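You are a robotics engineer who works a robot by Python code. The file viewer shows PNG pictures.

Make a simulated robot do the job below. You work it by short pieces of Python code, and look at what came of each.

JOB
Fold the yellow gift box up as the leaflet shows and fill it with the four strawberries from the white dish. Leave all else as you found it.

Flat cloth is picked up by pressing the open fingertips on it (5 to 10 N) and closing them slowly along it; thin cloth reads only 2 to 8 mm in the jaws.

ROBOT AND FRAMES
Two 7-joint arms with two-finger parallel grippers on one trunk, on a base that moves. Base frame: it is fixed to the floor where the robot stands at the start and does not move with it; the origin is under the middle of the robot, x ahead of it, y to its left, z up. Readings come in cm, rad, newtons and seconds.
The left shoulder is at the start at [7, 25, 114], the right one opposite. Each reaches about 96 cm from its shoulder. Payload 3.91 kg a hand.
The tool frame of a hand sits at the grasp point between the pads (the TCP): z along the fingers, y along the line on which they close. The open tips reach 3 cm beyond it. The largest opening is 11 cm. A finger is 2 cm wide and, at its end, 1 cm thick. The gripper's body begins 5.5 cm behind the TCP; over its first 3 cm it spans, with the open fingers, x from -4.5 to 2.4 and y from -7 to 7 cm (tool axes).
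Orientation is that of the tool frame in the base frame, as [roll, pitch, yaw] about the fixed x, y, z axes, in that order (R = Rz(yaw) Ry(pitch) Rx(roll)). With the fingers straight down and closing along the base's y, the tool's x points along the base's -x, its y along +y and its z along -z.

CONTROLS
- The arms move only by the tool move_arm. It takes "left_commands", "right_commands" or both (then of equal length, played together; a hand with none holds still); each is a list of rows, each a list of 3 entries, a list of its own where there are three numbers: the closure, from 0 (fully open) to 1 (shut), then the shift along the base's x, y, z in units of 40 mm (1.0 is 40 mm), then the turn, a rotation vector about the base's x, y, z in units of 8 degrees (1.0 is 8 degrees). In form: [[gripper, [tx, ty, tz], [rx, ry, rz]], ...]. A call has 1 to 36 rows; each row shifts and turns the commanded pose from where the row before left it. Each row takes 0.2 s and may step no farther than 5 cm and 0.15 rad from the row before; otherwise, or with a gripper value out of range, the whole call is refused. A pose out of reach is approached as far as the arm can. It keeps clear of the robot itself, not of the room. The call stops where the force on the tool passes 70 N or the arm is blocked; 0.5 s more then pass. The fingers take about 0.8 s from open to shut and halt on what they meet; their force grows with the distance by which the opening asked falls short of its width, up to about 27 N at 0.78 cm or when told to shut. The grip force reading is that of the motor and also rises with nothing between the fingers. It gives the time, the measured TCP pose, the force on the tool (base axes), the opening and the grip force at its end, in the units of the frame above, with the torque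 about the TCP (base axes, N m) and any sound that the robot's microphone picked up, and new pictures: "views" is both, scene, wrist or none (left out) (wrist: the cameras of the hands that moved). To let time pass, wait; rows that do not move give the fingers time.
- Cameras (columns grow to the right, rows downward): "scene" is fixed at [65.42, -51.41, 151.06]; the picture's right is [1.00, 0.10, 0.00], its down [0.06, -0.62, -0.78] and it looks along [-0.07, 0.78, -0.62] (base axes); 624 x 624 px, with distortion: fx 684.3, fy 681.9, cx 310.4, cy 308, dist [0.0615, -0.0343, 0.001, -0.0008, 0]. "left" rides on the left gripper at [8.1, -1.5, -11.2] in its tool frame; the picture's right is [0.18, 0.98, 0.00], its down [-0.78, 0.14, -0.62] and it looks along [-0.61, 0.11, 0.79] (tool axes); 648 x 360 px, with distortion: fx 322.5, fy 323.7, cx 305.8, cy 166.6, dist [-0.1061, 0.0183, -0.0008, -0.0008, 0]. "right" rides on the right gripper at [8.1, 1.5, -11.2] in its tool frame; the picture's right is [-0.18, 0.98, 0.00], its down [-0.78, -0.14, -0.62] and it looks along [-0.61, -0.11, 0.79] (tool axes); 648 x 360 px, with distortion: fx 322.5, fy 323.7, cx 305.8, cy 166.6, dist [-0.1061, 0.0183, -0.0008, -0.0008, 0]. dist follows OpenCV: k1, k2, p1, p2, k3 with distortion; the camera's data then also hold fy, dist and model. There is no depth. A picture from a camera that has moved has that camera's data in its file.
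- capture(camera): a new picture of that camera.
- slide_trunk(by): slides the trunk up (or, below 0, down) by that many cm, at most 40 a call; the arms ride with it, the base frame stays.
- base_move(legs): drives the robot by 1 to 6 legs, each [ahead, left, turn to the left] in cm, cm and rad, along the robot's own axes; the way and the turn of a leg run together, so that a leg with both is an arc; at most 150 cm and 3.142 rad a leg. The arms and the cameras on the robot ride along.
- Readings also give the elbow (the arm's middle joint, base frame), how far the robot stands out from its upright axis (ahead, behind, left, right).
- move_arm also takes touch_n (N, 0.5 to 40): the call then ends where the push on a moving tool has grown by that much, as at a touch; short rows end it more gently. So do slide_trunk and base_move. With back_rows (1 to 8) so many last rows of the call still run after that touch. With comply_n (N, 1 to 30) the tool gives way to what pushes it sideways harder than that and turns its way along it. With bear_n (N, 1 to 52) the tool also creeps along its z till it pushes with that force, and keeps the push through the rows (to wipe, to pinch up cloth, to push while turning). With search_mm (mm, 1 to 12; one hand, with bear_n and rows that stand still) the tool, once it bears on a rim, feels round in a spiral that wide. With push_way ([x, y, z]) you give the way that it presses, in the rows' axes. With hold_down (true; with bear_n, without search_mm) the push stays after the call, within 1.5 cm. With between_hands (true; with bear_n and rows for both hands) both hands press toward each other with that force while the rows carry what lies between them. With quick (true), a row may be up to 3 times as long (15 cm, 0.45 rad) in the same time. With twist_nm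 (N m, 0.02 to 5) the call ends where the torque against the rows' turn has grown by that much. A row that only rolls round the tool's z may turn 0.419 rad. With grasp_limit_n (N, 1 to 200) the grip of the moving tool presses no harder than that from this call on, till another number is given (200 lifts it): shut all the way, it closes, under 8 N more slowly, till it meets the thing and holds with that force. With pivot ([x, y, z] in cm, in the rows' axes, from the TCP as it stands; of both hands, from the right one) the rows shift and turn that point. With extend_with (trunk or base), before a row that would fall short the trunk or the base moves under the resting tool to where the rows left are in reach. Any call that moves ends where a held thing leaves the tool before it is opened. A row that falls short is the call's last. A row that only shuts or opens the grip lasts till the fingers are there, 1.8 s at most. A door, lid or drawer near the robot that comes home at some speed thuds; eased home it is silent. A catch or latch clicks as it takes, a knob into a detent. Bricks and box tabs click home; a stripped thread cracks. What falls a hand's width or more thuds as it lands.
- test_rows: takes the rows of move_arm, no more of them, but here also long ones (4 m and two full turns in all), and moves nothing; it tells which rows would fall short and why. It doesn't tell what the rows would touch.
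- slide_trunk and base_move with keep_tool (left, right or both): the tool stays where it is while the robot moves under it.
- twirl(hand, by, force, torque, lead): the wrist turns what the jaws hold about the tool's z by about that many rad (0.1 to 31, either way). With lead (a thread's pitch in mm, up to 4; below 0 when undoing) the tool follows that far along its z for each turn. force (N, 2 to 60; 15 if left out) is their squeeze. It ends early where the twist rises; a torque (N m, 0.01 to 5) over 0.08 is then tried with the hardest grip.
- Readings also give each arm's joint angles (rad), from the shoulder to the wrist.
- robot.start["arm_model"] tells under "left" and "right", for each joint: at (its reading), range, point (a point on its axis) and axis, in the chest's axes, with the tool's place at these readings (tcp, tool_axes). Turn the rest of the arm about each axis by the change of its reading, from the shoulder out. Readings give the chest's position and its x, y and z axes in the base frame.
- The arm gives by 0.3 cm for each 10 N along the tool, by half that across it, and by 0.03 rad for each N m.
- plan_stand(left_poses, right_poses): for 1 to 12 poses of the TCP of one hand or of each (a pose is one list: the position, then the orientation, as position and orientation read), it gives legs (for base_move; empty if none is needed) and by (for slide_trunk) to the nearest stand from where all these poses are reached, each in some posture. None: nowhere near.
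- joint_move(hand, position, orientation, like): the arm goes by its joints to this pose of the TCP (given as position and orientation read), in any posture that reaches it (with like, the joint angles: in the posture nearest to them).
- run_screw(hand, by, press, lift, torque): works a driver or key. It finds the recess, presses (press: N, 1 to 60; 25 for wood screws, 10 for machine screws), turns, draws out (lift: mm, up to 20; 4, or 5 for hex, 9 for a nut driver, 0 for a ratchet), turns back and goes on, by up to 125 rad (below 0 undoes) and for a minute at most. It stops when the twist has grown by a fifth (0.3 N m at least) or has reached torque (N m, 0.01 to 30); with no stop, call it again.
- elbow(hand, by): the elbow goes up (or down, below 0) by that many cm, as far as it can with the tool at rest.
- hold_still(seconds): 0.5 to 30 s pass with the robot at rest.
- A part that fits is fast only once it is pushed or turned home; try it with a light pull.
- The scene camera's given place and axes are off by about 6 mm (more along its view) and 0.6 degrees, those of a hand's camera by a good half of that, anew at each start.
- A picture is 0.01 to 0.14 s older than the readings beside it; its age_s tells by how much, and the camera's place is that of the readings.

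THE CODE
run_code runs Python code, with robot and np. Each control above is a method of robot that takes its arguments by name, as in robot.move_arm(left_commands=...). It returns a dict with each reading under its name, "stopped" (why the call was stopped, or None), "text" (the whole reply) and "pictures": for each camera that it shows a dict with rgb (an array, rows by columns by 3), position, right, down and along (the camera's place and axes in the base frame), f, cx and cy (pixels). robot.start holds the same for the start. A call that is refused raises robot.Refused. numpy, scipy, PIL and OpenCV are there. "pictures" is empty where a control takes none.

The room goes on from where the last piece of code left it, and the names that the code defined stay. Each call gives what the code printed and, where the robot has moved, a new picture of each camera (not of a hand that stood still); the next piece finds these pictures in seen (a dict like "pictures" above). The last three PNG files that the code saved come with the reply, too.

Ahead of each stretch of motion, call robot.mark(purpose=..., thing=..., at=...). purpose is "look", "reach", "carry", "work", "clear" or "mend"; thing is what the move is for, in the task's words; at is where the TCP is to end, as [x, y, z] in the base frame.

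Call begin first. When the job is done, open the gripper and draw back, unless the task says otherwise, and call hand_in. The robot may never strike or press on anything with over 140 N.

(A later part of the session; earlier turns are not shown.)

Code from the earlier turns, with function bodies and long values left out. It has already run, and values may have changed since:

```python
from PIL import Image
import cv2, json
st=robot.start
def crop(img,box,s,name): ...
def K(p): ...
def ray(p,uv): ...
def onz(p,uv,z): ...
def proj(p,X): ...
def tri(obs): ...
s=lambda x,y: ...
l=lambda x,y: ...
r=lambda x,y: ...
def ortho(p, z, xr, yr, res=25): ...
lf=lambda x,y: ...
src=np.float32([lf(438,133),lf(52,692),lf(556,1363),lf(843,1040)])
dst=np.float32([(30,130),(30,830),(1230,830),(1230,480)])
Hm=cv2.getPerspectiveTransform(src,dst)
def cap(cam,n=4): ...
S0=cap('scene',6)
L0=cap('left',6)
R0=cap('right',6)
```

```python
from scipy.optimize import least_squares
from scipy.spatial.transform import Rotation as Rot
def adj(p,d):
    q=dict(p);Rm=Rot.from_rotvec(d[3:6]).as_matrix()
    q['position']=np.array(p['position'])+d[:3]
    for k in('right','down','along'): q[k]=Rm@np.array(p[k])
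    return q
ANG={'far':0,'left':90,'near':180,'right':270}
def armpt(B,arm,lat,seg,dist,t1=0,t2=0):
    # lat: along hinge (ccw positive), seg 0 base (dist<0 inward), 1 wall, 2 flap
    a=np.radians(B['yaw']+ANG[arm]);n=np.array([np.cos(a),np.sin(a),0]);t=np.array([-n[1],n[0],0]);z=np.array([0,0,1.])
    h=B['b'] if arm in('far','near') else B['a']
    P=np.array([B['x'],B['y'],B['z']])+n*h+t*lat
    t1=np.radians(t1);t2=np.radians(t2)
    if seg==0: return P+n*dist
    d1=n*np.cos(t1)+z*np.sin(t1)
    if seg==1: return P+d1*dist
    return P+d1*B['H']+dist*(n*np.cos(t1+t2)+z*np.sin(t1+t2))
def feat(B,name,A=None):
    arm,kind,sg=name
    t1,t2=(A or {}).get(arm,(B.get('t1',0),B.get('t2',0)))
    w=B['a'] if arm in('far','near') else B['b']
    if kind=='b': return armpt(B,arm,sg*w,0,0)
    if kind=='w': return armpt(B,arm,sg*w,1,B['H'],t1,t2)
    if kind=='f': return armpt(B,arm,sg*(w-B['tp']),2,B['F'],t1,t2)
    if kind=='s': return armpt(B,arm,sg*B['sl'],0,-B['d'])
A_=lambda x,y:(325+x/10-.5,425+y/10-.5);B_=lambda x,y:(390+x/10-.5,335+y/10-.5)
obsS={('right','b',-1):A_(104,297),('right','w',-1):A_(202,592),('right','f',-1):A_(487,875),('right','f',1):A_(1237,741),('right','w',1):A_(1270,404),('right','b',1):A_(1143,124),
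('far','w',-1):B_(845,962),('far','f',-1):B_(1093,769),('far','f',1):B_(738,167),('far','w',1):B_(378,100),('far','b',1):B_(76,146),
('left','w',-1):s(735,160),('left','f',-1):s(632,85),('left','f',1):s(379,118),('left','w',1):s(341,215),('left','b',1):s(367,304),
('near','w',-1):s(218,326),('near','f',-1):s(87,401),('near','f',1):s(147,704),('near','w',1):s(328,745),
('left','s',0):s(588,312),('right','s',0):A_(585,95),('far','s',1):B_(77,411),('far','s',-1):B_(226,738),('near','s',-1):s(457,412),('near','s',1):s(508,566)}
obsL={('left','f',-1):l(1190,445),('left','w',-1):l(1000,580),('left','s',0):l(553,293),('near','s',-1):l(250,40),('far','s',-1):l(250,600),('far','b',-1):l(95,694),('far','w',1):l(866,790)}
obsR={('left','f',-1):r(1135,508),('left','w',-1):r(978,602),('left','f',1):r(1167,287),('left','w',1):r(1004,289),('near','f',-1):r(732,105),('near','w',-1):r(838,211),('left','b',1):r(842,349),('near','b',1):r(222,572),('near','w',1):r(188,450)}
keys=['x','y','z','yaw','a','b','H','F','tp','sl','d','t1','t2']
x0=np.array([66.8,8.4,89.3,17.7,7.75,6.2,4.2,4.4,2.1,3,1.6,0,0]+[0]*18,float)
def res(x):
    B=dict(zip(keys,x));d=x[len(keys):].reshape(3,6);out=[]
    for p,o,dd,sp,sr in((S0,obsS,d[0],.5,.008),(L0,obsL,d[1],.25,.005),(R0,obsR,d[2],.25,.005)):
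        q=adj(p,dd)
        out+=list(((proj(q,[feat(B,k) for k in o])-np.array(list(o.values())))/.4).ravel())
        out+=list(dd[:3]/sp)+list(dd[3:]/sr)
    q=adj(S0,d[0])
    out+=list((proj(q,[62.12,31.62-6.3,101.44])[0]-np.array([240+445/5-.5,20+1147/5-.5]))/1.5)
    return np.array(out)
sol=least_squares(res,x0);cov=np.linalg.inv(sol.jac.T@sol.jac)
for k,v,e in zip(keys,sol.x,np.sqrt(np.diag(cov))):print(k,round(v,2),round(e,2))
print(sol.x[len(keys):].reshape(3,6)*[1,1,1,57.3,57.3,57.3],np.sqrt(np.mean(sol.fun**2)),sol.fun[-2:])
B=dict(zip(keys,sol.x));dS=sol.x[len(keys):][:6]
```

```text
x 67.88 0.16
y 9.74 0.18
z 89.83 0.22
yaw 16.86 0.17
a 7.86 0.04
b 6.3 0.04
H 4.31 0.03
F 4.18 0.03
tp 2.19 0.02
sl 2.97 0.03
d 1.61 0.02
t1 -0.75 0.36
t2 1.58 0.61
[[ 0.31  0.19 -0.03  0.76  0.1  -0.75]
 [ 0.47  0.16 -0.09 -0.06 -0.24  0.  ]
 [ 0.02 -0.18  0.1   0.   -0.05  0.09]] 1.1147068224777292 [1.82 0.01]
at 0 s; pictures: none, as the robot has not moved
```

```python
Sc=adj(S0,dS);ZT=89.6
bl=onz(Sc,lf(38,702),ZT+.3);br=onz(Sc,lf(562,1405),ZT+.3)
e=(br-bl)/np.linalg.norm(br-bl);o,d=ray(Sc,lf(472,43));tl=o+d*((bl-o)@e)/(d@e)
print(bl,br,tl,np.linalg.norm(br-bl),np.linalg.norm(tl-bl),np.degrees(np.arcsin((tl-bl)[2]/np.linalg.norm(tl-bl))))
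E1=onz(Sc,(186,181),ZT);E2=onz(Sc,(347,622),ZT);print('edge',E1,E2,np.degrees(np.arctan2(E2[0]-E1[0],E1[1]-E2[1])),onz(Sc,(438,144),ZT))
print('dish',[onz(Sc,p,ZT+2) for p in[(623,524),(601,548),(623,593)]])
for z in(20,30,40):print('base',[np.linalg.norm(onz(Sc,p,z)[:2]).round(1) for p in[(20,529),(90,555),(129,620)]])
U=np.array([np.cos(np.radians(B['yaw'])),np.sin(np.radians(B['yaw'])),0]);V=np.array([-U[1],U[0],0]);Z=np.array([0,0,1.])
C=np.array([B['x'],B['y'],B['z']])
def Rxz(x,z):
    z=np.array(z,float);z/=np.linalg.norm(z);x=np.array(x,float);x=x-z*(x@z);x/=np.linalg.norm(x);return np.stack([x,np.cross(z,x),z],1)
def rpy(R):return list(Rot.from_matrix(R).as_euler('xyz'))
AM=st['arm_model']
def fk(h,q,chest=np.array([.45,0,113.96]),hd=0):
    m=AM[h];R=np.eye(3);t=np.zeros(3);pts=[]
    for i in range(7):
        p=np.array(m['point'][i]);pts.append(R@p+t)
        Ri=Rot.from_rotvec(np.array(m['axis'][i])*(q[i]-m['at'][i])).as_matrix()
        t=t+R@(p-Ri@p);R=R@Ri
    Rh=Rot.from_euler('z',hd).as_matrix()
    return chest+Rh@(R@np.array(m['tcp'])+t),Rh@R@np.array(m['tool_axes']).T,chest+np.array(pts)@Rh.T
def ik(h,P,R,q0,chest,hd=0):
    rg=np.array(AM[h]['range'])
    def f(q):
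        p,Rq,_=fk(h,q,chest,hd);return np.r_[p-P,30*Rot.from_matrix(Rq@R.T).as_rotvec(),.15*(q-q0)*[1,1,1,.5,.5,.5,.1]]
    s_=least_squares(f,np.clip(q0,rg[:,0]+.02,rg[:,1]-.02),bounds=(rg[:,0]+.01,rg[:,1]-.01));return s_.x,np.linalg.norm(s_.fun[:6])
sn=lambda a:np.sin(np.radians(a));cs=lambda a:np.cos(np.radians(a))
LP=[(C-16*U+1*Z,Rxz(V,-Z*cs(25)+U*sn(25))),(C-4*U+11*Z,Rxz(V,-Z)),(C+14*U+3*Z,Rxz(V,-Z*cs(15)-U*sn(15))),(C+5*U+11*Z,Rxz(V,-Z)),(C+14*V+3*Z,Rxz(-U,-Z*cs(15)-V*sn(15))),(C+5*V+3*Z,Rxz(-U,-Z*cs(35)-V*sn(35)))]
RP=[(C-7*V+2*Z,Rxz(V,-Z*cs(45)+V*sn(45))),(C-7*V+2*Z,Rxz(-U,-Z*cs(45)+V*sn(45))),(C-14*V+3*Z,Rxz(-U,-Z*cs(15)+V*sn(15))),(C-5*V+11*Z,Rxz(-U,-Z)),(np.array([102,-10,93]),Rxz(-U,-Z*cs(15)+U*sn(15)))]
print(robot.plan_stand(left_poses=[list(p)+rpy(R) for p,R in LP],right_poses=[list(p)+rpy(R) for p,R in RP])['text'])
for ch,hd in(([.45,0,114],0),([.45,0,130],0),([20,-10,130],.2)):
    print(ch)
    for h,PP in(('left',LP),('right',RP)):
        for p,R in PP:
            q,er=ik(h,p,R,np.array(AM[h]['at']),np.array(ch),hd);print(h,q,round(er,2),fk(h,q,np.array(ch),hd)[2][3])
```

```text
[73.2  46.84 89.9 ] [87.85  8.24 89.9 ] [ 86.92  52.05 115.8 ] 41.2889670977574 29.771564477498224 60.45778693929174
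edge [32.15 65.12 89.6 ] [ 66.36 -18.84  89.6 ] 22.16661574950235 [81.23 85.86 89.6 ]
dish [array([93.26, -7.48, 91.6 ]), array([ 90.42, -10.42,  91.6 ]), array([ 91.22, -14.92,  91.6 ])]
base [np.float64(33.5), np.float64(30.7), np.float64(28.9)]
base [np.float64(26.7), np.float64(27.5), np.float64(29.6)]
base [np.float64(21.1), np.float64(26.0), np.float64(31.4)]
legs: [[22.5, 7.5, 0.0]]
by: 0.0
[0.45, 0, 114]
left [ 1.18  0.4  -1.33  2.02  0.84 -1.89  0.14] 0.0 [ 41.92  38.88 100.31]
left [ 1.37  0.36 -1.11  1.48  1.33 -1.93 -0.25] 0.0 [ 44.44  37.43 107.33]
left [ 1.51 -0.08 -1.07  0.1   1.18 -1.76 -1.09] 2.16 [ 46.72  20.07 112.68]
left [ 1.42  0.28 -1.1   1.12  1.24 -1.88 -0.52] 0.0 [ 45.65  34.19 109.16]
left [ 1.16  0.77 -1.06  1.64  1.42 -1.57  1.07] 0.0 [ 34.97  51.44 103.18]
left [ 1.11  0.69 -1.04  1.6   1.52 -1.25  1.06] 0.0 [ 36.14  49.07 100.96]
right [ 1.23  0.23 -1.14  1.02 -1.31  1.37 -1.2 ] 0.0 [ 44.49 -32.23 101.94]
right [ 1.23  0.23 -1.14  1.02 -1.31  1.37 -2.77] 0.0 [ 44.48 -32.21 101.92]
right [ 1.34  0.23 -1.2   1.06 -1.69  1.61 -2.65] 0.0 [ 45.54 -32.26 105.93]
right [ 1.49  0.01 -1.24  1.   -1.82  1.81 -2.48] 0.0 [ 46.93 -23.39 111.61]
right [ 1.54 -0.03 -1.69  0.3  -1.57  1.04 -2.99] 12.97 [ 46.89 -21.88 112.54]
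[0.45, 0, 130]
left [ 0.95  0.41 -1.47  1.87  0.56 -1.65  0.12] 0.0 [ 37.66  39.1  108.56]
left [ 1.15  0.38 -1.21  1.45  1.16 -1.71 -0.3 ] 0.0 [ 41.95  38.01 115.55]
left [ 1.31 -0.07 -1.11  0.1   1.18 -1.53 -1.12] 3.97 [ 45.66  20.19 120.8 ]
left [ 1.21  0.28 -1.18  1.09  1.14 -1.66 -0.55] 0.0 [ 43.8   34.29 117.36]
left [ 0.97  0.73 -1.16  1.52  1.29 -1.31  0.98] 0.0 [ 33.07  50.37 113.44]
left [ 0.93  0.64 -1.14  1.45  1.45 -1.03  0.89] 0.0 [ 34.02  47.53 111.02]
right [ 1.07  0.13 -1.18  0.77 -1.34  1.26 -1.47] 0.0 [ 42.43 -28.45 111.7 ]
right [ 0.99  0.11 -0.96  0.81 -1.57  1.35 -2.99] 0.59 [ 41.07 -27.63 109.17]
right [ 1.16  0.18 -1.26  0.91 -1.78  1.4  -2.78] 0.0 [ 43.67 -30.22 114.82]
right [ 1.28  0.01 -1.32  0.97 -1.95  1.61 -2.51] 0.0 [ 45.5  -23.4  119.16]
right [ 1.36 -0.05 -1.76  0.26 -1.57  0.85 -2.99] 14.72 [ 45.92 -21.27 121.44]
[20, -10, 130]
left [ 0.81  0.55 -1.64  2.32  0.35 -1.77  0.21] 0.0 [ 42.58  39.69 105.91]
left [ 1.06  0.56 -1.27  2.02  1.19 -1.76 -0.12] 0.0 [ 47.66  41.24 113.73]
left [ 1.09  0.31 -1.21  1.13  1.27 -1.73 -0.72] 0.0 [ 53.39  32.75 112.89]
left [ 1.1   0.51 -1.23  1.75  1.19 -1.73 -0.34] 0.0 [ 49.59  39.71 114.66]
left [ 0.89  0.98 -1.24  1.95  1.28 -1.25  0.99] 0.0 [ 33.77  50.96 115.53]
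left [ 0.83  0.89 -1.23  1.9   1.42 -0.96  0.93] 0.0 [ 35.41  48.99 112.65]
right [ 0.9   0.51 -1.33  1.68 -1.65  0.88 -0.75] 0.0 [ 62.74 -45.07 108.09]
right [ 0.9   0.51 -1.33  1.68 -1.65  0.88 -2.32] 0.0 [ 62.75 -45.06 108.11]
right [ 1.02  0.51 -1.37  1.76 -1.93  1.35 -2.05] 0.0 [ 65.2  -44.5  111.76]
right [ 1.19  0.2  -1.4   1.67 -1.93  1.7  -1.83] 0.0 [ 68.85 -31.89 115.94]
right [ 1.19  0.27 -1.27  0.84 -2.09  1.23 -2.67] 0.0 [ 68.89 -34.74 116.08]
at 0 s; pictures: scene
```

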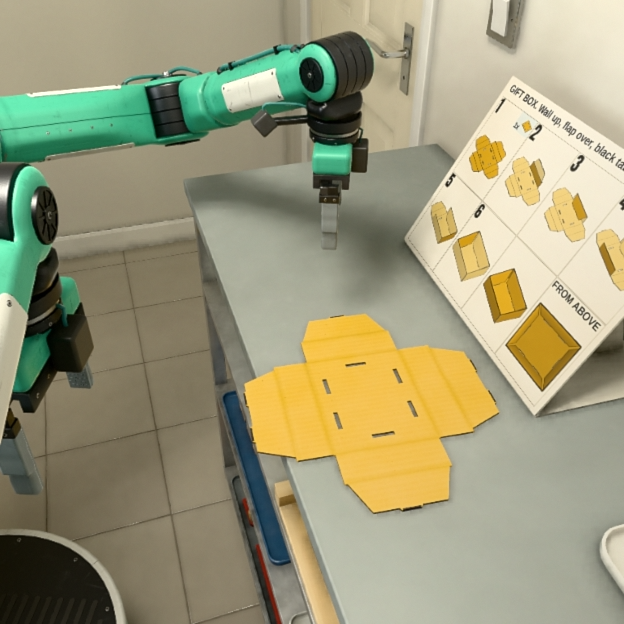

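```python
TL=dict(L0);TL.update(position=np.array([8.1,-1.5,-11.2]),right=np.array([.1805,.9836,0]),down=np.array([-.776,.1424,-.6145]),along=np.array([-.6044,.111,.789]))
def onx(p,uv,x):
    o,d=ray(p,uv);return o+d*(x-o[0])/d[0]
for nm,uv in dict(padtip=l(897,378),padback=l(858,370),tipround=l(820,361),r2=l(785,378),step0=l(690,490),step1=l(610,500),s2=l(545,570),s3=l(430,685),root=l(310,820),padroot=l(515,885)).items():print(nm,onx(TL,uv,1.0))
print('far pad tip',onx(TL,l(908,555),-1.0),'other',onx(TL,(413.5,113),1),onx(TL,(401,148),-1))
for uv in[(65,174),(528,239),(545,295),(14,238),(20,252),(535,302)]:print(onx(TL,uv,2.3))
crop(L0['rgb'],(330,90,600,330),4,'a.png')
```

```text
padtip [ 1.   -6.62  3.97]
padback [ 1.   -7.03  4.02]
tipround [ 1.   -7.44  4.09]
r2 [ 1.   -7.61  3.59]
step0 [ 1.   -7.53  1.17]
step1 [ 1.   -8.07  0.81]
s2 [ 1.   -8.04 -0.39]
s3 [ 1.   -8.07 -2.05]
root [ 1.   -8.03 -3.6 ]
padroot [ 1.   -6.54 -3.9 ]
far pad tip [-1.   -6.59  3.96] other [1.   5.74 4.15] [-1.    5.63  3.64]
[ 2.3  -6.53 -5.35]
[ 2.3   6.14 -5.52]
[ 2.3   5.55 -7.37]
[ 2.3  -6.46 -7.39]
[ 2.3  -6.14 -7.68]
[ 2.3   5.11 -7.57]
at 0 s; pictures: a.png
```

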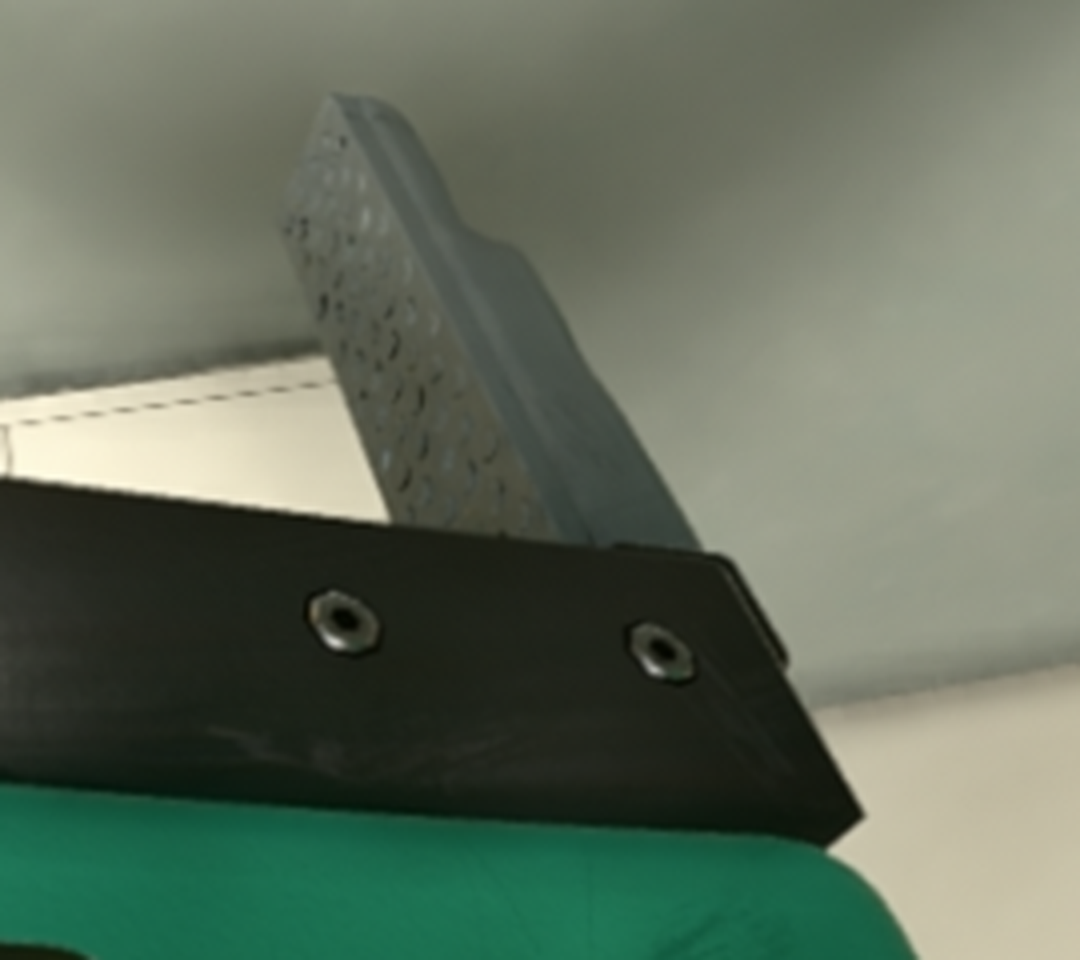

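```python
def tile(items,name,s=10):
    ims=[Image.fromarray(im).crop(b).resize((int((b[2]-b[0])*s),int((b[3]-b[1])*s)),Image.LANCZOS) for im,b in items]
    W=sum(i.width for i in ims);o=Image.new('RGB',(W,max(i.height for i in ims)));x=0
    for i in ims:o.paste(i,(x,0));x+=i.width
    o.save(name)
tile([(R0['rgb'],(165,120,225,180)),(R0['rgb'],(405,85,465,145))],'a.png')
tile([(L0['rgb'],(140,62,200,122)),(L0['rgb'],(388,103,448,163))],'b.png')
```

```text
at 0 s; pictures: a.png, b.png
```

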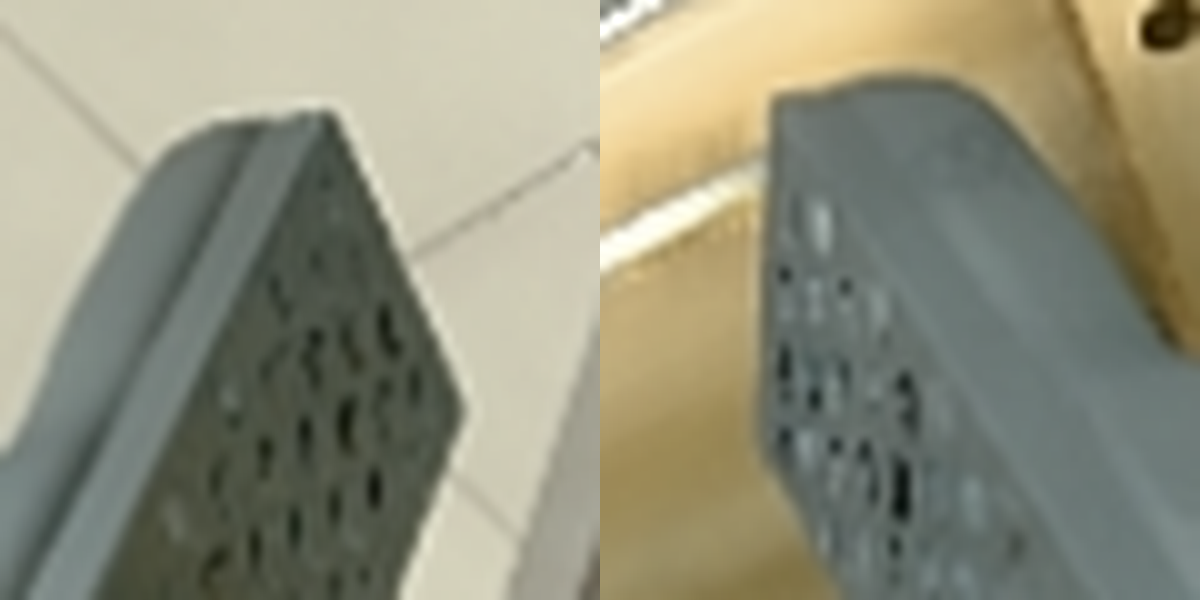

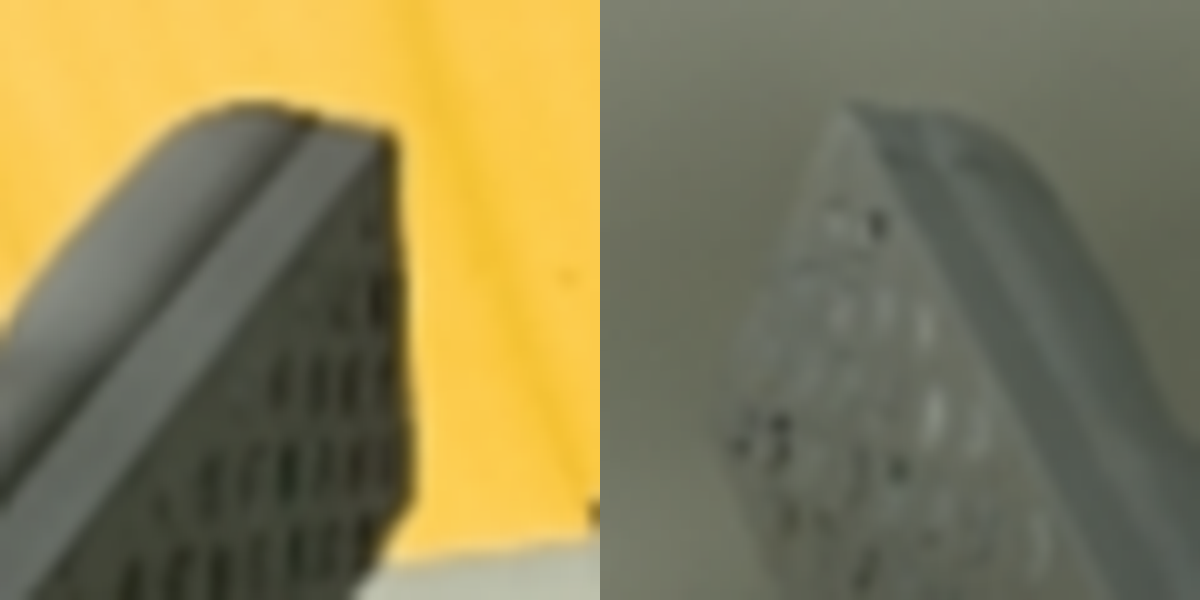

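```python
def pose(d,h):return np.array(d[h+'_position'],float),Rot.from_euler('xyz',d[h+'_orientation']).as_matrix()
tipsobs={'right':{(1,-1):(165+33.2-.5,120+11-.5),(-1,-1):(165+46.8-.5,120+41-.5),(1,1):(405+17.2-.5,85+9.5-.5),(-1,1):(405+15.6-.5,85+44.5-.5)},
'left':{(1,-1):(140+39.7-.5,62+13-.5),(-1,-1):(140+41.8-.5,62+49.5-.5),(1,1):(388+24.3-.5,103+10-.5),(-1,1):(388+11.2-.5,103+43-.5)}}
def adjT(p,R,d): return adj(p,np.r_[R@d[:3],R@d[3:]])
def res(x):
    Bq=dict(zip(keys,x));Bq['t1']=Bq['t2']=0;d=x[len(keys):len(keys)+18].reshape(3,6);fw,fl=x[-2:];out=[x[11],x[12],(fw-1)/.1,(fl-3)/.2]
    for h,p,o,dd,sp,sr in(('scene',S0,obsS,d[0],.5,.008),('left',L0,obsL,d[1],.3,.005),('right',R0,obsR,d[2],.3,.005)):
        if h=='scene':q=adj(p,dd)
        else:
            P,R=pose(st,h);q=adjT(p,R,dd)
            out+=list(((proj(q,[P+R@[a*fw,b*5.5,fl] for a,b in tipsobs[h]])-np.array(list(tipsobs[h].values())))/.6).ravel())
        out+=list(((proj(q,[feat(Bq,k) for k in o])-np.array(list(o.values())))/.5).ravel())
        out+=list(dd[:3]/sp)+list(dd[3:]/sr)
    q=adj(S0,d[0])
    out+=list((proj(q,[62.12,31.62-6.3,104.44-fl])[0]-np.array([240+445/5-.5,20+1147/5-.5]))/1.0)
    return np.array(out)
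sol=least_squares(res,np.r_[x0,1,3]);cov=np.linalg.inv(sol.jac.T@sol.jac)
for k,v,e in zip(keys,sol.x,np.sqrt(np.diag(cov))):print(k,round(v,2),round(e,2))
D=sol.x[len(keys):-2].reshape(3,6);print(D*[1,1,1,57.3,57.3,57.3],sol.x[-2:],np.sqrt(np.mean(sol.fun**2)),sol.fun[-2:])
B=dict(zip(keys,sol.x));B['t1']=B['t2']=0;CAL=dict(scene=D[0],left=D[1],right=D[2])
TLc=adj(TL,D[1])
for nm,uv in dict(padtip=l(897,378),padback=l(858,370),tipround=l(820,361),r2=l(785,378),step0=l(690,490),step1=l(610,500),s3=l(430,685),root=l(310,820),padroot=l(515,885)).items():print(nm,onx(TLc,uv,sol.x[-2]))
for uv in[(65,174),(528,239),(545,295),(14,238),(20,252),(535,302)]:print(onx(TLc,uv,2.3))
```

```text
x 68.25 0.07
y 9.89 0.05
z 89.19 0.17
yaw 16.83 0.12
a 7.98 0.02
b 6.39 0.02
H 4.38 0.03
F 4.24 0.03
tp 2.22 0.02
sl 3.01 0.03
d 1.64 0.02
t1 -0.0 1.0
t2 0.0 1.0
[[ 0.56 -0.56  0.38  0.71  0.06 -0.79]
 [-0.73  0.64  0.36  0.1  -0.18  0.06]
 [ 0.21 -0.4   0.2  -0.14 -0.18 -0.07]] [0.96 2.81] 0.958045431158979 [ 0.5  -2.44]
padtip [ 0.96 -5.49  2.75]
padback [ 0.96 -5.86  2.8 ]
tipround [ 0.96 -6.23  2.87]
r2 [ 0.96 -6.38  2.42]
step0 [ 0.96 -6.31  0.25]
step1 [ 0.96 -6.79 -0.07]
s3 [ 0.96 -6.8  -2.63]
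root [ 0.96 -6.76 -4.02]
padroot [ 0.96 -5.42 -4.29]
[ 2.3  -5.26 -5.75]
[ 2.3   5.77 -5.9 ]
[ 2.3   5.27 -7.5 ]
[ 2.3  -5.2  -7.53]
[ 2.3  -4.92 -7.78]
[ 2.3   4.89 -7.68]
at 0 s; pictures: none, as the robot has not moved
```

```python
from scipy.spatial import cKDTree
def setframe():
    global U,V,C
    U=np.array([cs(B['yaw']),sn(B['yaw']),0]);V=np.array([-U[1],U[0],0]);C=np.array([B['x'],B['y'],B['z']])
B['z']=89.4;setframe()
def boxpts(x0,x1,y0,y1,z0,z1,h=.5):
    g=[np.linspace(a,b,max(2,int(abs(b-a)/h)+1)) for a,b in((x0,x1),(y0,y1),(z0,z1))]
    P=np.stack(np.meshgrid(*g,indexing='ij'),-1);m=np.ones(P.shape[:3],bool);m[1:-1,1:-1,1:-1]=False;return P[m]
rs=np.random.RandomState(0).randn(1500,3);rs/=np.linalg.norm(rs,axis=1)[:,None]
def handpts(h,P,R,g):
    cy=-1.5 if h=='left' else 1.5
    L=[boxpts(-2.8,2.4,-5.8,5.8,-11.5,-5.5),boxpts(-5,-3,-3,3,-11,-6.5),boxpts(6.8,10.8,cy-1.8,cy+1.8,-14.7,-10.3),boxpts(3,7,cy-.6,cy+.6,-13.5,-12.3),boxpts(-3.3,3.3,-3.3,3.3,-17,-11.5),rs*6+[0,0,-19]]
    for s_ in(-1,1):L+=[boxpts(-1,1,s_*g/2,s_*(g/2+1),0,3),boxpts(-1.1,1.1,s_*g/2,s_*(g/2+1.5),-5.5,0)]
    return P+np.vstack(L)@R.T
def clear(a,b):return cKDTree(handpts('left',*a)).query(handpts('right',*b))[0].min()
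ln=np.cross(br-bl,tl-bl);ln/=np.linalg.norm(ln);ln*=np.sign(ln[2])
def leafclear(h,a):
    Q=handpts(h,*a)-bl;e1=(br-bl)/np.linalg.norm(br-bl);e2=(tl-bl)/np.linalg.norm(tl-bl)
    return np.linalg.norm(Q-np.outer(np.clip(Q@e1,0,42),e1)-np.outer(np.clip(Q@e2,0,30),e2),axis=1).min()
def NV(arm):return {'far':U,'near':-U,'left':V,'right':-V}[arm]
def fp(arm,lat,o,z,g,lean=20,f='B',xd=None):
    # pose from the end edge of a pad (B outer, A inner): o outward from the base crease, z above the base's top; lat along V or U
    n=NV(arm);lg=arm in('far','near');t=V if lg else U
    zt=-Z*cs(lean)-n*sn(lean);w=n*cs(lean)-Z*sn(lean)
    R=Rxz((V if lg else -U) if xd is None else xd,zt)
    E=C+n*((B['b'] if lg else B['a'])+o)+t*lat+Z*z
    return E-zt*3-w*g/2*(1 if f=='B' else -1),R,g
zt=-Z*cs(20)-V*sn(20);RL=Rxz(V,zt)
def presspose(h):return (C+2*U+5.5*V+Z*h-RL@[1,0,3],RL,0.)
ch=np.array([19.5,-4,130])
cases=[(presspose(0),fp('near',-3,8.4,-1.2,5)),(presspose(0),fp('near',-3,-4,4.8,2.2)),(presspose(0),fp('near',-3,0,.5,1.5)),
(fp('far',3,8.4,.3,7),fp('near',-3,0,2.5,1.5)),(fp('far',3,-4,4.8,2.2),fp('near',-3,0,.5,1.5)),(fp('far',3,-2,7,2.2),fp('near',-3,0,.5,1.5)),
(fp('left',2,8.4,.3,5),fp('near',-3,0,2.5,1.5)),(fp('left',2,-4,4.8,2.2),fp('near',-3,0,.5,1.5)),(fp('left',2,0,.5,2.2),fp('near',-3,0,.5,1.5)),(fp('left',0,-4,4.8,2.2,xd=U),fp('near',-3,0,.5,1.5)),
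(fp('left',0,0,.5,1.5,xd=U),fp('right',0,8.4,.3,5)),(fp('left',0,0,.5,1.5,xd=U),fp('right',0,-4,4.8,2.2))]
for a,b in cases:
    ql,el=ik('left',a[0],a[1],np.array(AM['left']['at'])*[1,1,1,1,1,1,-1],ch);qr,er=ik('right',b[0],b[1],np.array(AM['right']['at']),ch)
    print(round(clear(a,b),1),round(leafclear('left',a),1),ql,round(el,1),qr,round(er,1),fk('right',qr,ch)[2][3])
```

```text
8.2 11.5 [ 0.86  0.94 -1.26  2.    1.2  -1.15 -0.29] 0.0 [ 0.99  0.19 -1.68  2.04 -2.52  1.64 -0.02] 0.0 [ 59.17 -34.63 108.25]
0.8 11.5 [ 0.86  0.94 -1.26  2.    1.2  -1.15 -0.29] 0.0 [ 1.12  0.14 -1.53  1.82 -2.35  1.58 -0.22] 0.0 [ 62.07 -32.5  112.9 ]
3.3 11.5 [ 0.86  0.94 -1.26  2.    1.2  -1.15 -0.29] 0.0 [ 1.04  0.16 -1.6   1.89 -2.45  1.57 -0.15] 0.0 [ 60.35 -33.64 109.89]
12.0 1.3 [ 1.03  0.57 -1.18  1.36  1.42 -1.74 -0.55] 0.0 [ 1.07  0.16 -1.59  1.92 -2.41  1.6  -0.14] 0.0 [ 60.98 -33.54 110.99]
3.5 11.9 [ 1.01  0.69 -1.21  1.76  1.49 -1.73 -0.26] 0.0 [ 1.04  0.16 -1.6   1.89 -2.45  1.57 -0.15] 0.0 [ 60.35 -33.64 109.89]
5.7 11.3 [ 1.05  0.68 -1.18  1.71  1.52 -1.78 -0.29] 0.0 [ 1.04  0.16 -1.6   1.89 -2.45  1.57 -0.15] 0.0 [ 60.35 -33.64 109.89]
7.7 12.4 [ 0.86  1.19 -1.28  2.05  1.33 -1.05  1.1 ] 0.0 [ 1.07  0.16 -1.59  1.92 -2.41  1.6  -0.14] 0.0 [ 60.98 -33.54 110.99]
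0.1 14.9 [ 0.93  0.92 -1.21  2.04  1.25 -1.25  1.33] 0.0 [ 1.04  0.16 -1.6   1.89 -2.45  1.57 -0.15] 0.0 [ 60.35 -33.64 109.89]
0.6 12.7 [ 0.86  1.01 -1.25  2.02  1.23 -1.13  1.24] 0.0 [ 1.04  0.16 -1.6   1.89 -2.45  1.57 -0.15] 0.0 [ 60.35 -33.64 109.89]
2.1 13.3 [ 0.92  0.93 -1.23  2.1   1.22 -1.25 -1.76] 0.0 [ 1.04  0.16 -1.6   1.89 -2.45  1.57 -0.15] 0.0 [ 60.35 -33.64 109.89]
16.2 10.9 [ 0.85  1.03 -1.28  2.08  1.2  -1.12 -1.86] 0.0 [ 1.03  0.43 -1.35  1.65 -1.82  1.32 -2.3 ] 0.0 [ 58.21 -44.01 111.46]
6.3 10.9 [ 0.85  1.03 -1.28  2.08  1.2  -1.12 -1.86] 0.0 [ 1.09  0.22 -1.38  1.63 -1.86  1.37 -2.1 ] 0.0 [ 61.35 -35.7  112.35]
at 0 s; pictures: none, as the robot has not moved
```

```python
def show(r,hs=('left','right')):
    global last;last=r
    print('t',r['time'],'stopped',r['stopped'])
    for h in hs:print(' ',h,r[h+'_position'],r[h+'_orientation'],'F',r[h+'_contact_force'],'T',r[h+'_wrist_torque'],'gap',r[h+'_finger_gap'],r[h+'_grasp_force'])
    for k in r:
        if k not in st and k!='pictures':print(' ',k,r[k])
robot.mark(purpose='reach',thing='yellow gift box',at=[69,16,92])
show(robot.slide_trunk(by=16))
r_=robot.base_move(legs=[[19,-4,0]]);show(r_);print(r_['text'])
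```

```text
t 2.5 stopped None
  left [62.12, 31.55, 120.27] [-3.142, -0.002, -3.139] F [-1.4, 0.0, 0.8] T [0.0, 0.01, -0.01] gap 11.01 0.0
  right [40.57, -12.43, 124.29] [-3.139, -0.003, -3.141] F [-0.5, 0.0, -0.7] T [-0.01, -0.01, -0.02] gap 11.0 0.1
t 4.9 stopped None
  left [81.19, 27.61, 120.5] [-3.142, 0.0, -3.141] F [-0.3, 0.6, 1.1] T [-0.01, 0.01, 0.05] gap 11.01 0.1
  right [59.59, -16.41, 124.45] [-3.139, -0.003, -3.141] F [-0.1, 0.3, 0.6] T [-0.01, -0.01, 0.01] gap 11.0 0.1
time: 4.9
left_position: [81.19, 27.61, 120.5]
left_orientation: [-3.142, 0.0, -3.141]
left_contact_force: [-0.3, 0.6, 1.1]
left_wrist_torque: [-0.01, 0.01, 0.05]
left_finger_gap: 11.01
left_grasp_force: 0.1
left_joint angles: [1.346, 0.81, -0.983, 1.627, 1.426, -1.997, 0.738]
left_elbow: [54.32, 48.84, 124.42]
right_position: [59.59, -16.41, 124.45]
right_orientation: [-3.139, -0.003, -3.141]
right_contact_force: [-0.1, 0.3, 0.6]
right_wrist_torque: [-0.01, -0.01, 0.01]
right_finger_gap: 11.0
right_grasp_force: 0.1
right_joint angles: [1.48, 0.595, -1.038, 2.222, -1.328, 1.997, -1.484]
right_elbow: [60.11, -50.17, 127.66]
trunk travel left (down, up): [-73.5, 20.5]
robot x, y, heading: [18.83, -3.75, -0.002]
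stands out: [67.9, 29.0, 61.5, 54.1]
chest position: [19.6, -3.89, 129.87]
chest axes: [[1.0, -0.0001, -0.004], [0.0001, 1.0, -0.0005], [0.004, 0.0005, 1.0]]
at 5 s; pictures: scene, right, left
```

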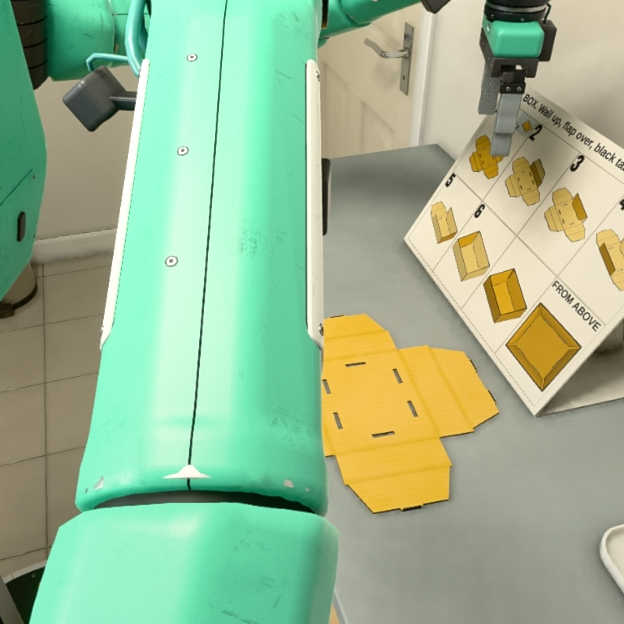

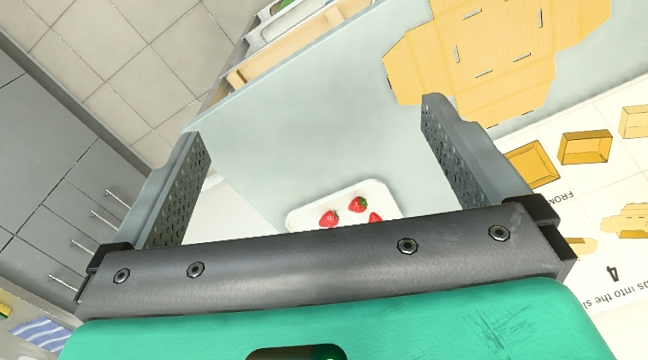

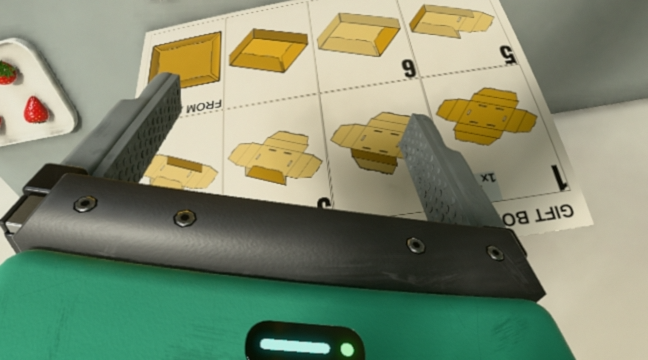

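```python
def ccap(cam,n=3):
    global last
    rs_=[robot.capture(camera=cam) for _ in range(n)];ps=[q['pictures'][cam] for q in rs_]
    p=dict(ps[-1]);p['rgb']=np.clip(np.mean([q['rgb'].astype(float) for q in ps],0)+.5,0,255).astype(np.uint8)
    if cam=='scene':q=adj(p,CAL[cam]);q['raw']=p;return q
    src=rs_[-1] if cam+'_position' in rs_[-1] else last
    P,R=pose(src,cam);q=adjT(p,R,CAL[cam]);q['raw']=p;q['tool']=(P,R);return q
L1=ccap('left');R1=ccap('right');S1=ccap('scene')
print([onz(R1,p,91.5) for p in[(329,219),(358,205),(375,219)]],[onz(L1,p,91.5) for p in[(4,72),(36,110)]])
print(tri([(R1,(358,205)),(L1,(4,72))]))
print('dish',[onz(R1,p,91.3) for p in[(285,215),(380,179),(402,217)]])
print('finger',proj(S1,[81.19,27.61-6.3,117.5]))
crop(R1['rgb'],(370,0,648,200),4.5,'a.png');crop(S1['rgb'],(460,0,570,170),6,'b.png')
from scipy.interpolate import PchipInterpolator
def cur(h):
    P,R=pose(last,h);return P,R,last[h+'_finger_gap']
def path(w,ts=None,n=None,ease=True,v=3.2,om=.115):
    # w: poses (P,R,gap) from the start on; ts: row index of each
    R0_=w[0][1];X=np.array([np.r_[P,Rot.from_matrix(R@R0_.T).as_rotvec(),g] for P,R,g in w])
    if ts is None:
        d=np.diff(X,axis=0);c=np.maximum(np.maximum(np.linalg.norm(d[:,:3],axis=1)/v,np.linalg.norm(d[:,3:6],axis=1)/om),1e-3);ts=np.r_[0,np.cumsum(c)]
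        n=n or int(np.ceil(ts[-1]))+1
    else:n=n or int(ts[-1])
    sp=np.ones(n)
    if ease and n>3:sp[0]=sp[-1]=.5
    tt=np.r_[0,np.cumsum(sp)]/sp.sum()*ts[-1]
    Y=PchipInterpolator(ts,X)(tt)
    return [(y[:3],Rot.from_rotvec(y[3:6]).as_matrix()@R0_,y[6]) for y in Y]
def rows(ps):
    return [[float(np.clip(1-b[2]/11,0,1)),[float(t) for t in (b[0]-a[0])/4],[float(t) for t in Rot.from_matrix(b[1]@a[1].T).as_rotvec()/np.radians(8)]] for a,b in zip(ps,ps[1:])]
zt=-Z*cs(32)-V*sn(32);RL=Rxz(V,zt)
def presspose(h):return (C+2.5*U+5.8*V+Z*h-RL@[1,0,3],RL,0.)
pl=path([cur('left'),presspose(1.5)],n=14)
a=fp('near',-3,10,4,6)
pr=path([cur('right'),a],n=14)
print([round(clear(a,b),1) for a,b in zip(pl,pr)],[round(leafclear('left',a),1) for a in pl])
print(clear(presspose(0),fp('near',-3,-4,4.8,2.2)),clear(presspose(0),fp('near',-3,-3,7,2.2)))
print(robot.test_rows(left_commands=rows(pl),right_commands=rows(pr))['text'])
```

```text
[array([ 98.73, -19.11,  91.5 ]), array([ 95.88, -13.12,  91.5 ]), array([100.44, -10.05,  91.5 ])] [array([ 95.75, -11.82,  91.5 ]), array([101.31,  -8.81,  91.5 ])]
(array([ 96.55, -13.01,  90.52]), [np.float64(0.24496681887840177), np.float64(0.24496681887837923)])
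dish [array([ 96.26, -27.53,  91.3 ]), array([90.25, -8.68, 91.3 ]), array([101.13,  -4.61,  91.3 ])]
finger [[498.44 154.32]]
[np.float64(35.1), np.float64(34.6), np.float64(32.6), np.float64(30.6), np.float64(28.8), np.float64(27.0), np.float64(25.1), np.float64(23.0), np.float64(20.9), np.float64(18.9), np.float64(17.1), np.float64(15.4), np.float64(13.7), np.float64(12.2), np.float64(11.5)] [np.float64(10.2), np.float64(10.0), np.float64(9.7), np.float64(9.5), np.float64(9.4), np.float64(9.4), np.float64(9.6), np.float64(9.8), np.float64(10.2), np.float64(10.6), np.float64(11.1), np.float64(11.5), np.float64(11.7), np.float64(11.4), np.float64(11.2)]
4.3042942012675365 5.011973083608967
every row is in reach
at 5 s; pictures: scene, a.png, b.png
```

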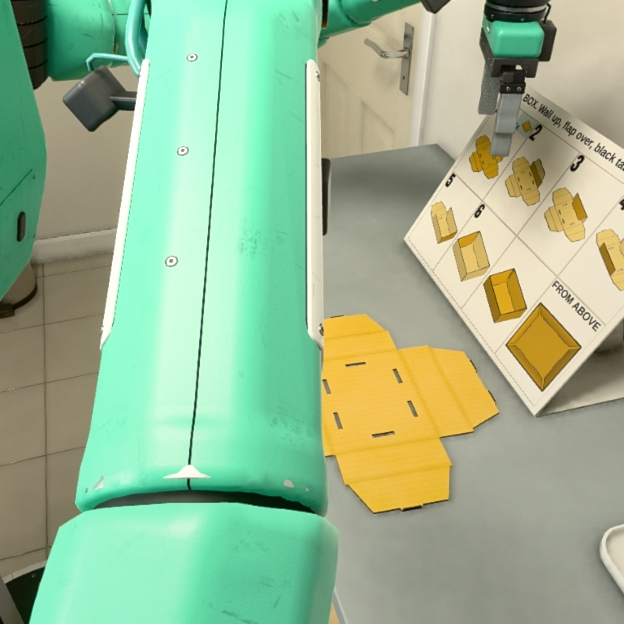

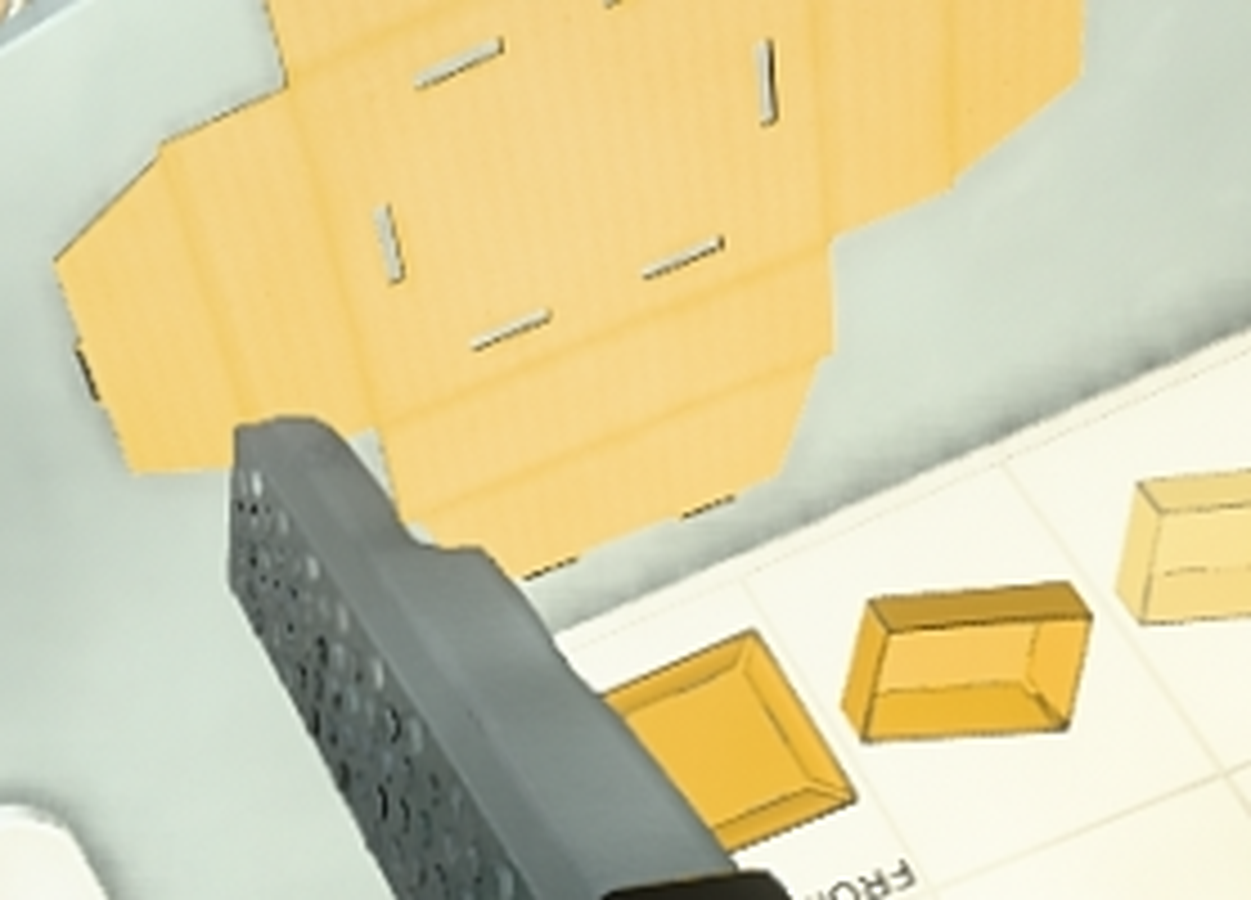

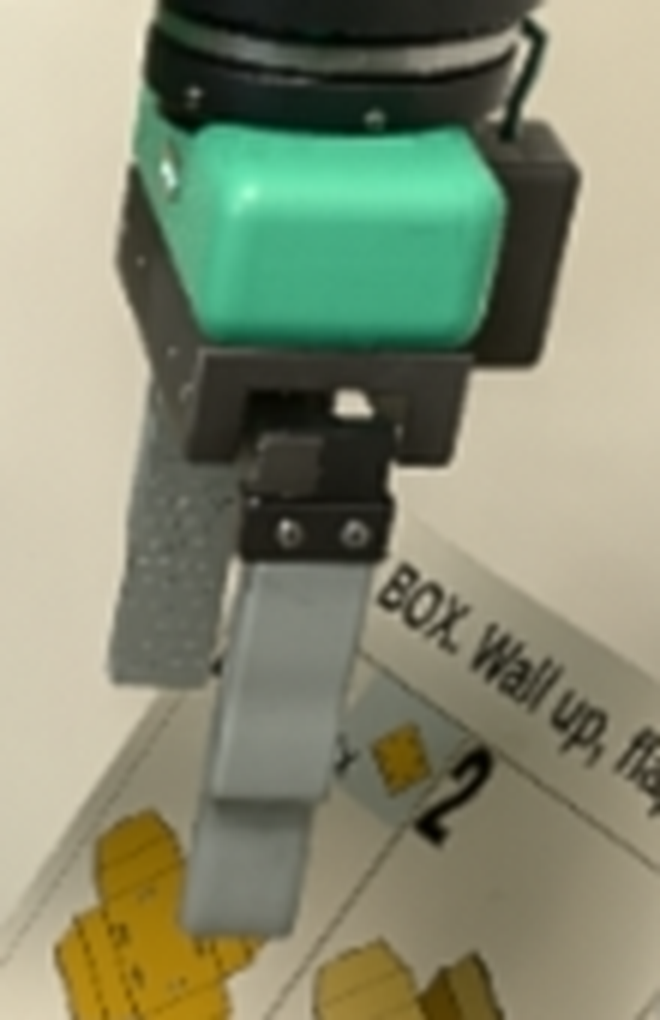

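```python
robot.mark(purpose='reach',thing='yellow gift box',at=list(pl[-1][0]))
show(robot.move_arm(left_commands=rows(pl),right_commands=rows(pr)))
print(pl[-1][0],pr[-1][0],last['left_joint angles'],last['right_joint angles'])
def outline(B,A=None):
    out=[]
    for arm in ANG:
        t1,t2=(A or {}).get(arm,(0,0));w=B['a'] if arm in('far','near') else B['b']
        f=lambda k,s_:feat(B,(arm,k,s_),A)
        out.append([f('b',-1),f('w',-1),f('w',1),f('b',1),f('b',-1)]);out.append([f('w',-1),f('f',-1),f('f',1),f('w',1)])
        for c in((-B['sl'],B['sl']) if arm in('far','near') else(0,)):out.append([armpt(B,arm,c-1.3,0,-B['d']),armpt(B,arm,c+1.3,0,-B['d'])])
    return out
def overlay(p,name,A=None,box=None,s=2,Bq=None):
    box=box or(0,0,p['rgb'].shape[1],p['rgb'].shape[0])
    im=np.array(Image.fromarray(p['rgb']).crop(box).resize((int((box[2]-box[0])*s),int((box[3]-box[1])*s)),Image.LANCZOS))
    for pl_ in outline(Bq or B,A):
        for a,b in zip(pl_,pl_[1:]):
            X=np.linspace(a,b,12);c=(X-p['position'])@np.array([p['right'],p['down'],p['along']]).T
            X=X[c[:,2]>.5*np.linalg.norm(c,axis=1)]
            if len(X)>1:cv2.polylines(im,[(((proj(p,X)+.5-box[:2])*s-.5)*16).astype(np.int32)],False,(0,0,255),1,cv2.LINE_AA,4)
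    Image.fromarray(im).save(name)
L2=ccap('left');R2=ccap('right');overlay(L2,'a.png');overlay(R2,'b.png')
```

```text
t 9.2 stopped None
  left [68.63, 16.76, 93.97] [-3.138, 0.557, 1.865] F [0.1, -0.2, 0.2] T [-0.04, 0.01, 0.01] gap 0.0 21.0
  right [55.16, 2.75, 97.41] [2.797, 0.002, 1.864] F [-0.8, -0.4, 0.5] T [0.01, 0.03, -0.04] gap 5.92 0.1
  left joints allow a turn about the tool's z of [2.618, -3.491]
  right joints allow a turn about the tool's z of [3.316, -3.665]
[68.75 16.88 93.97] [55.15  2.79 97.25] [0.791, 1.04, -1.182, 2.025, 1.326, -0.948, -0.428] [1.178, 0.164, -1.716, 2.157, -2.354, 1.665, 0.12]
at 9 s; pictures: scene, right, left, a.png, b.png
```

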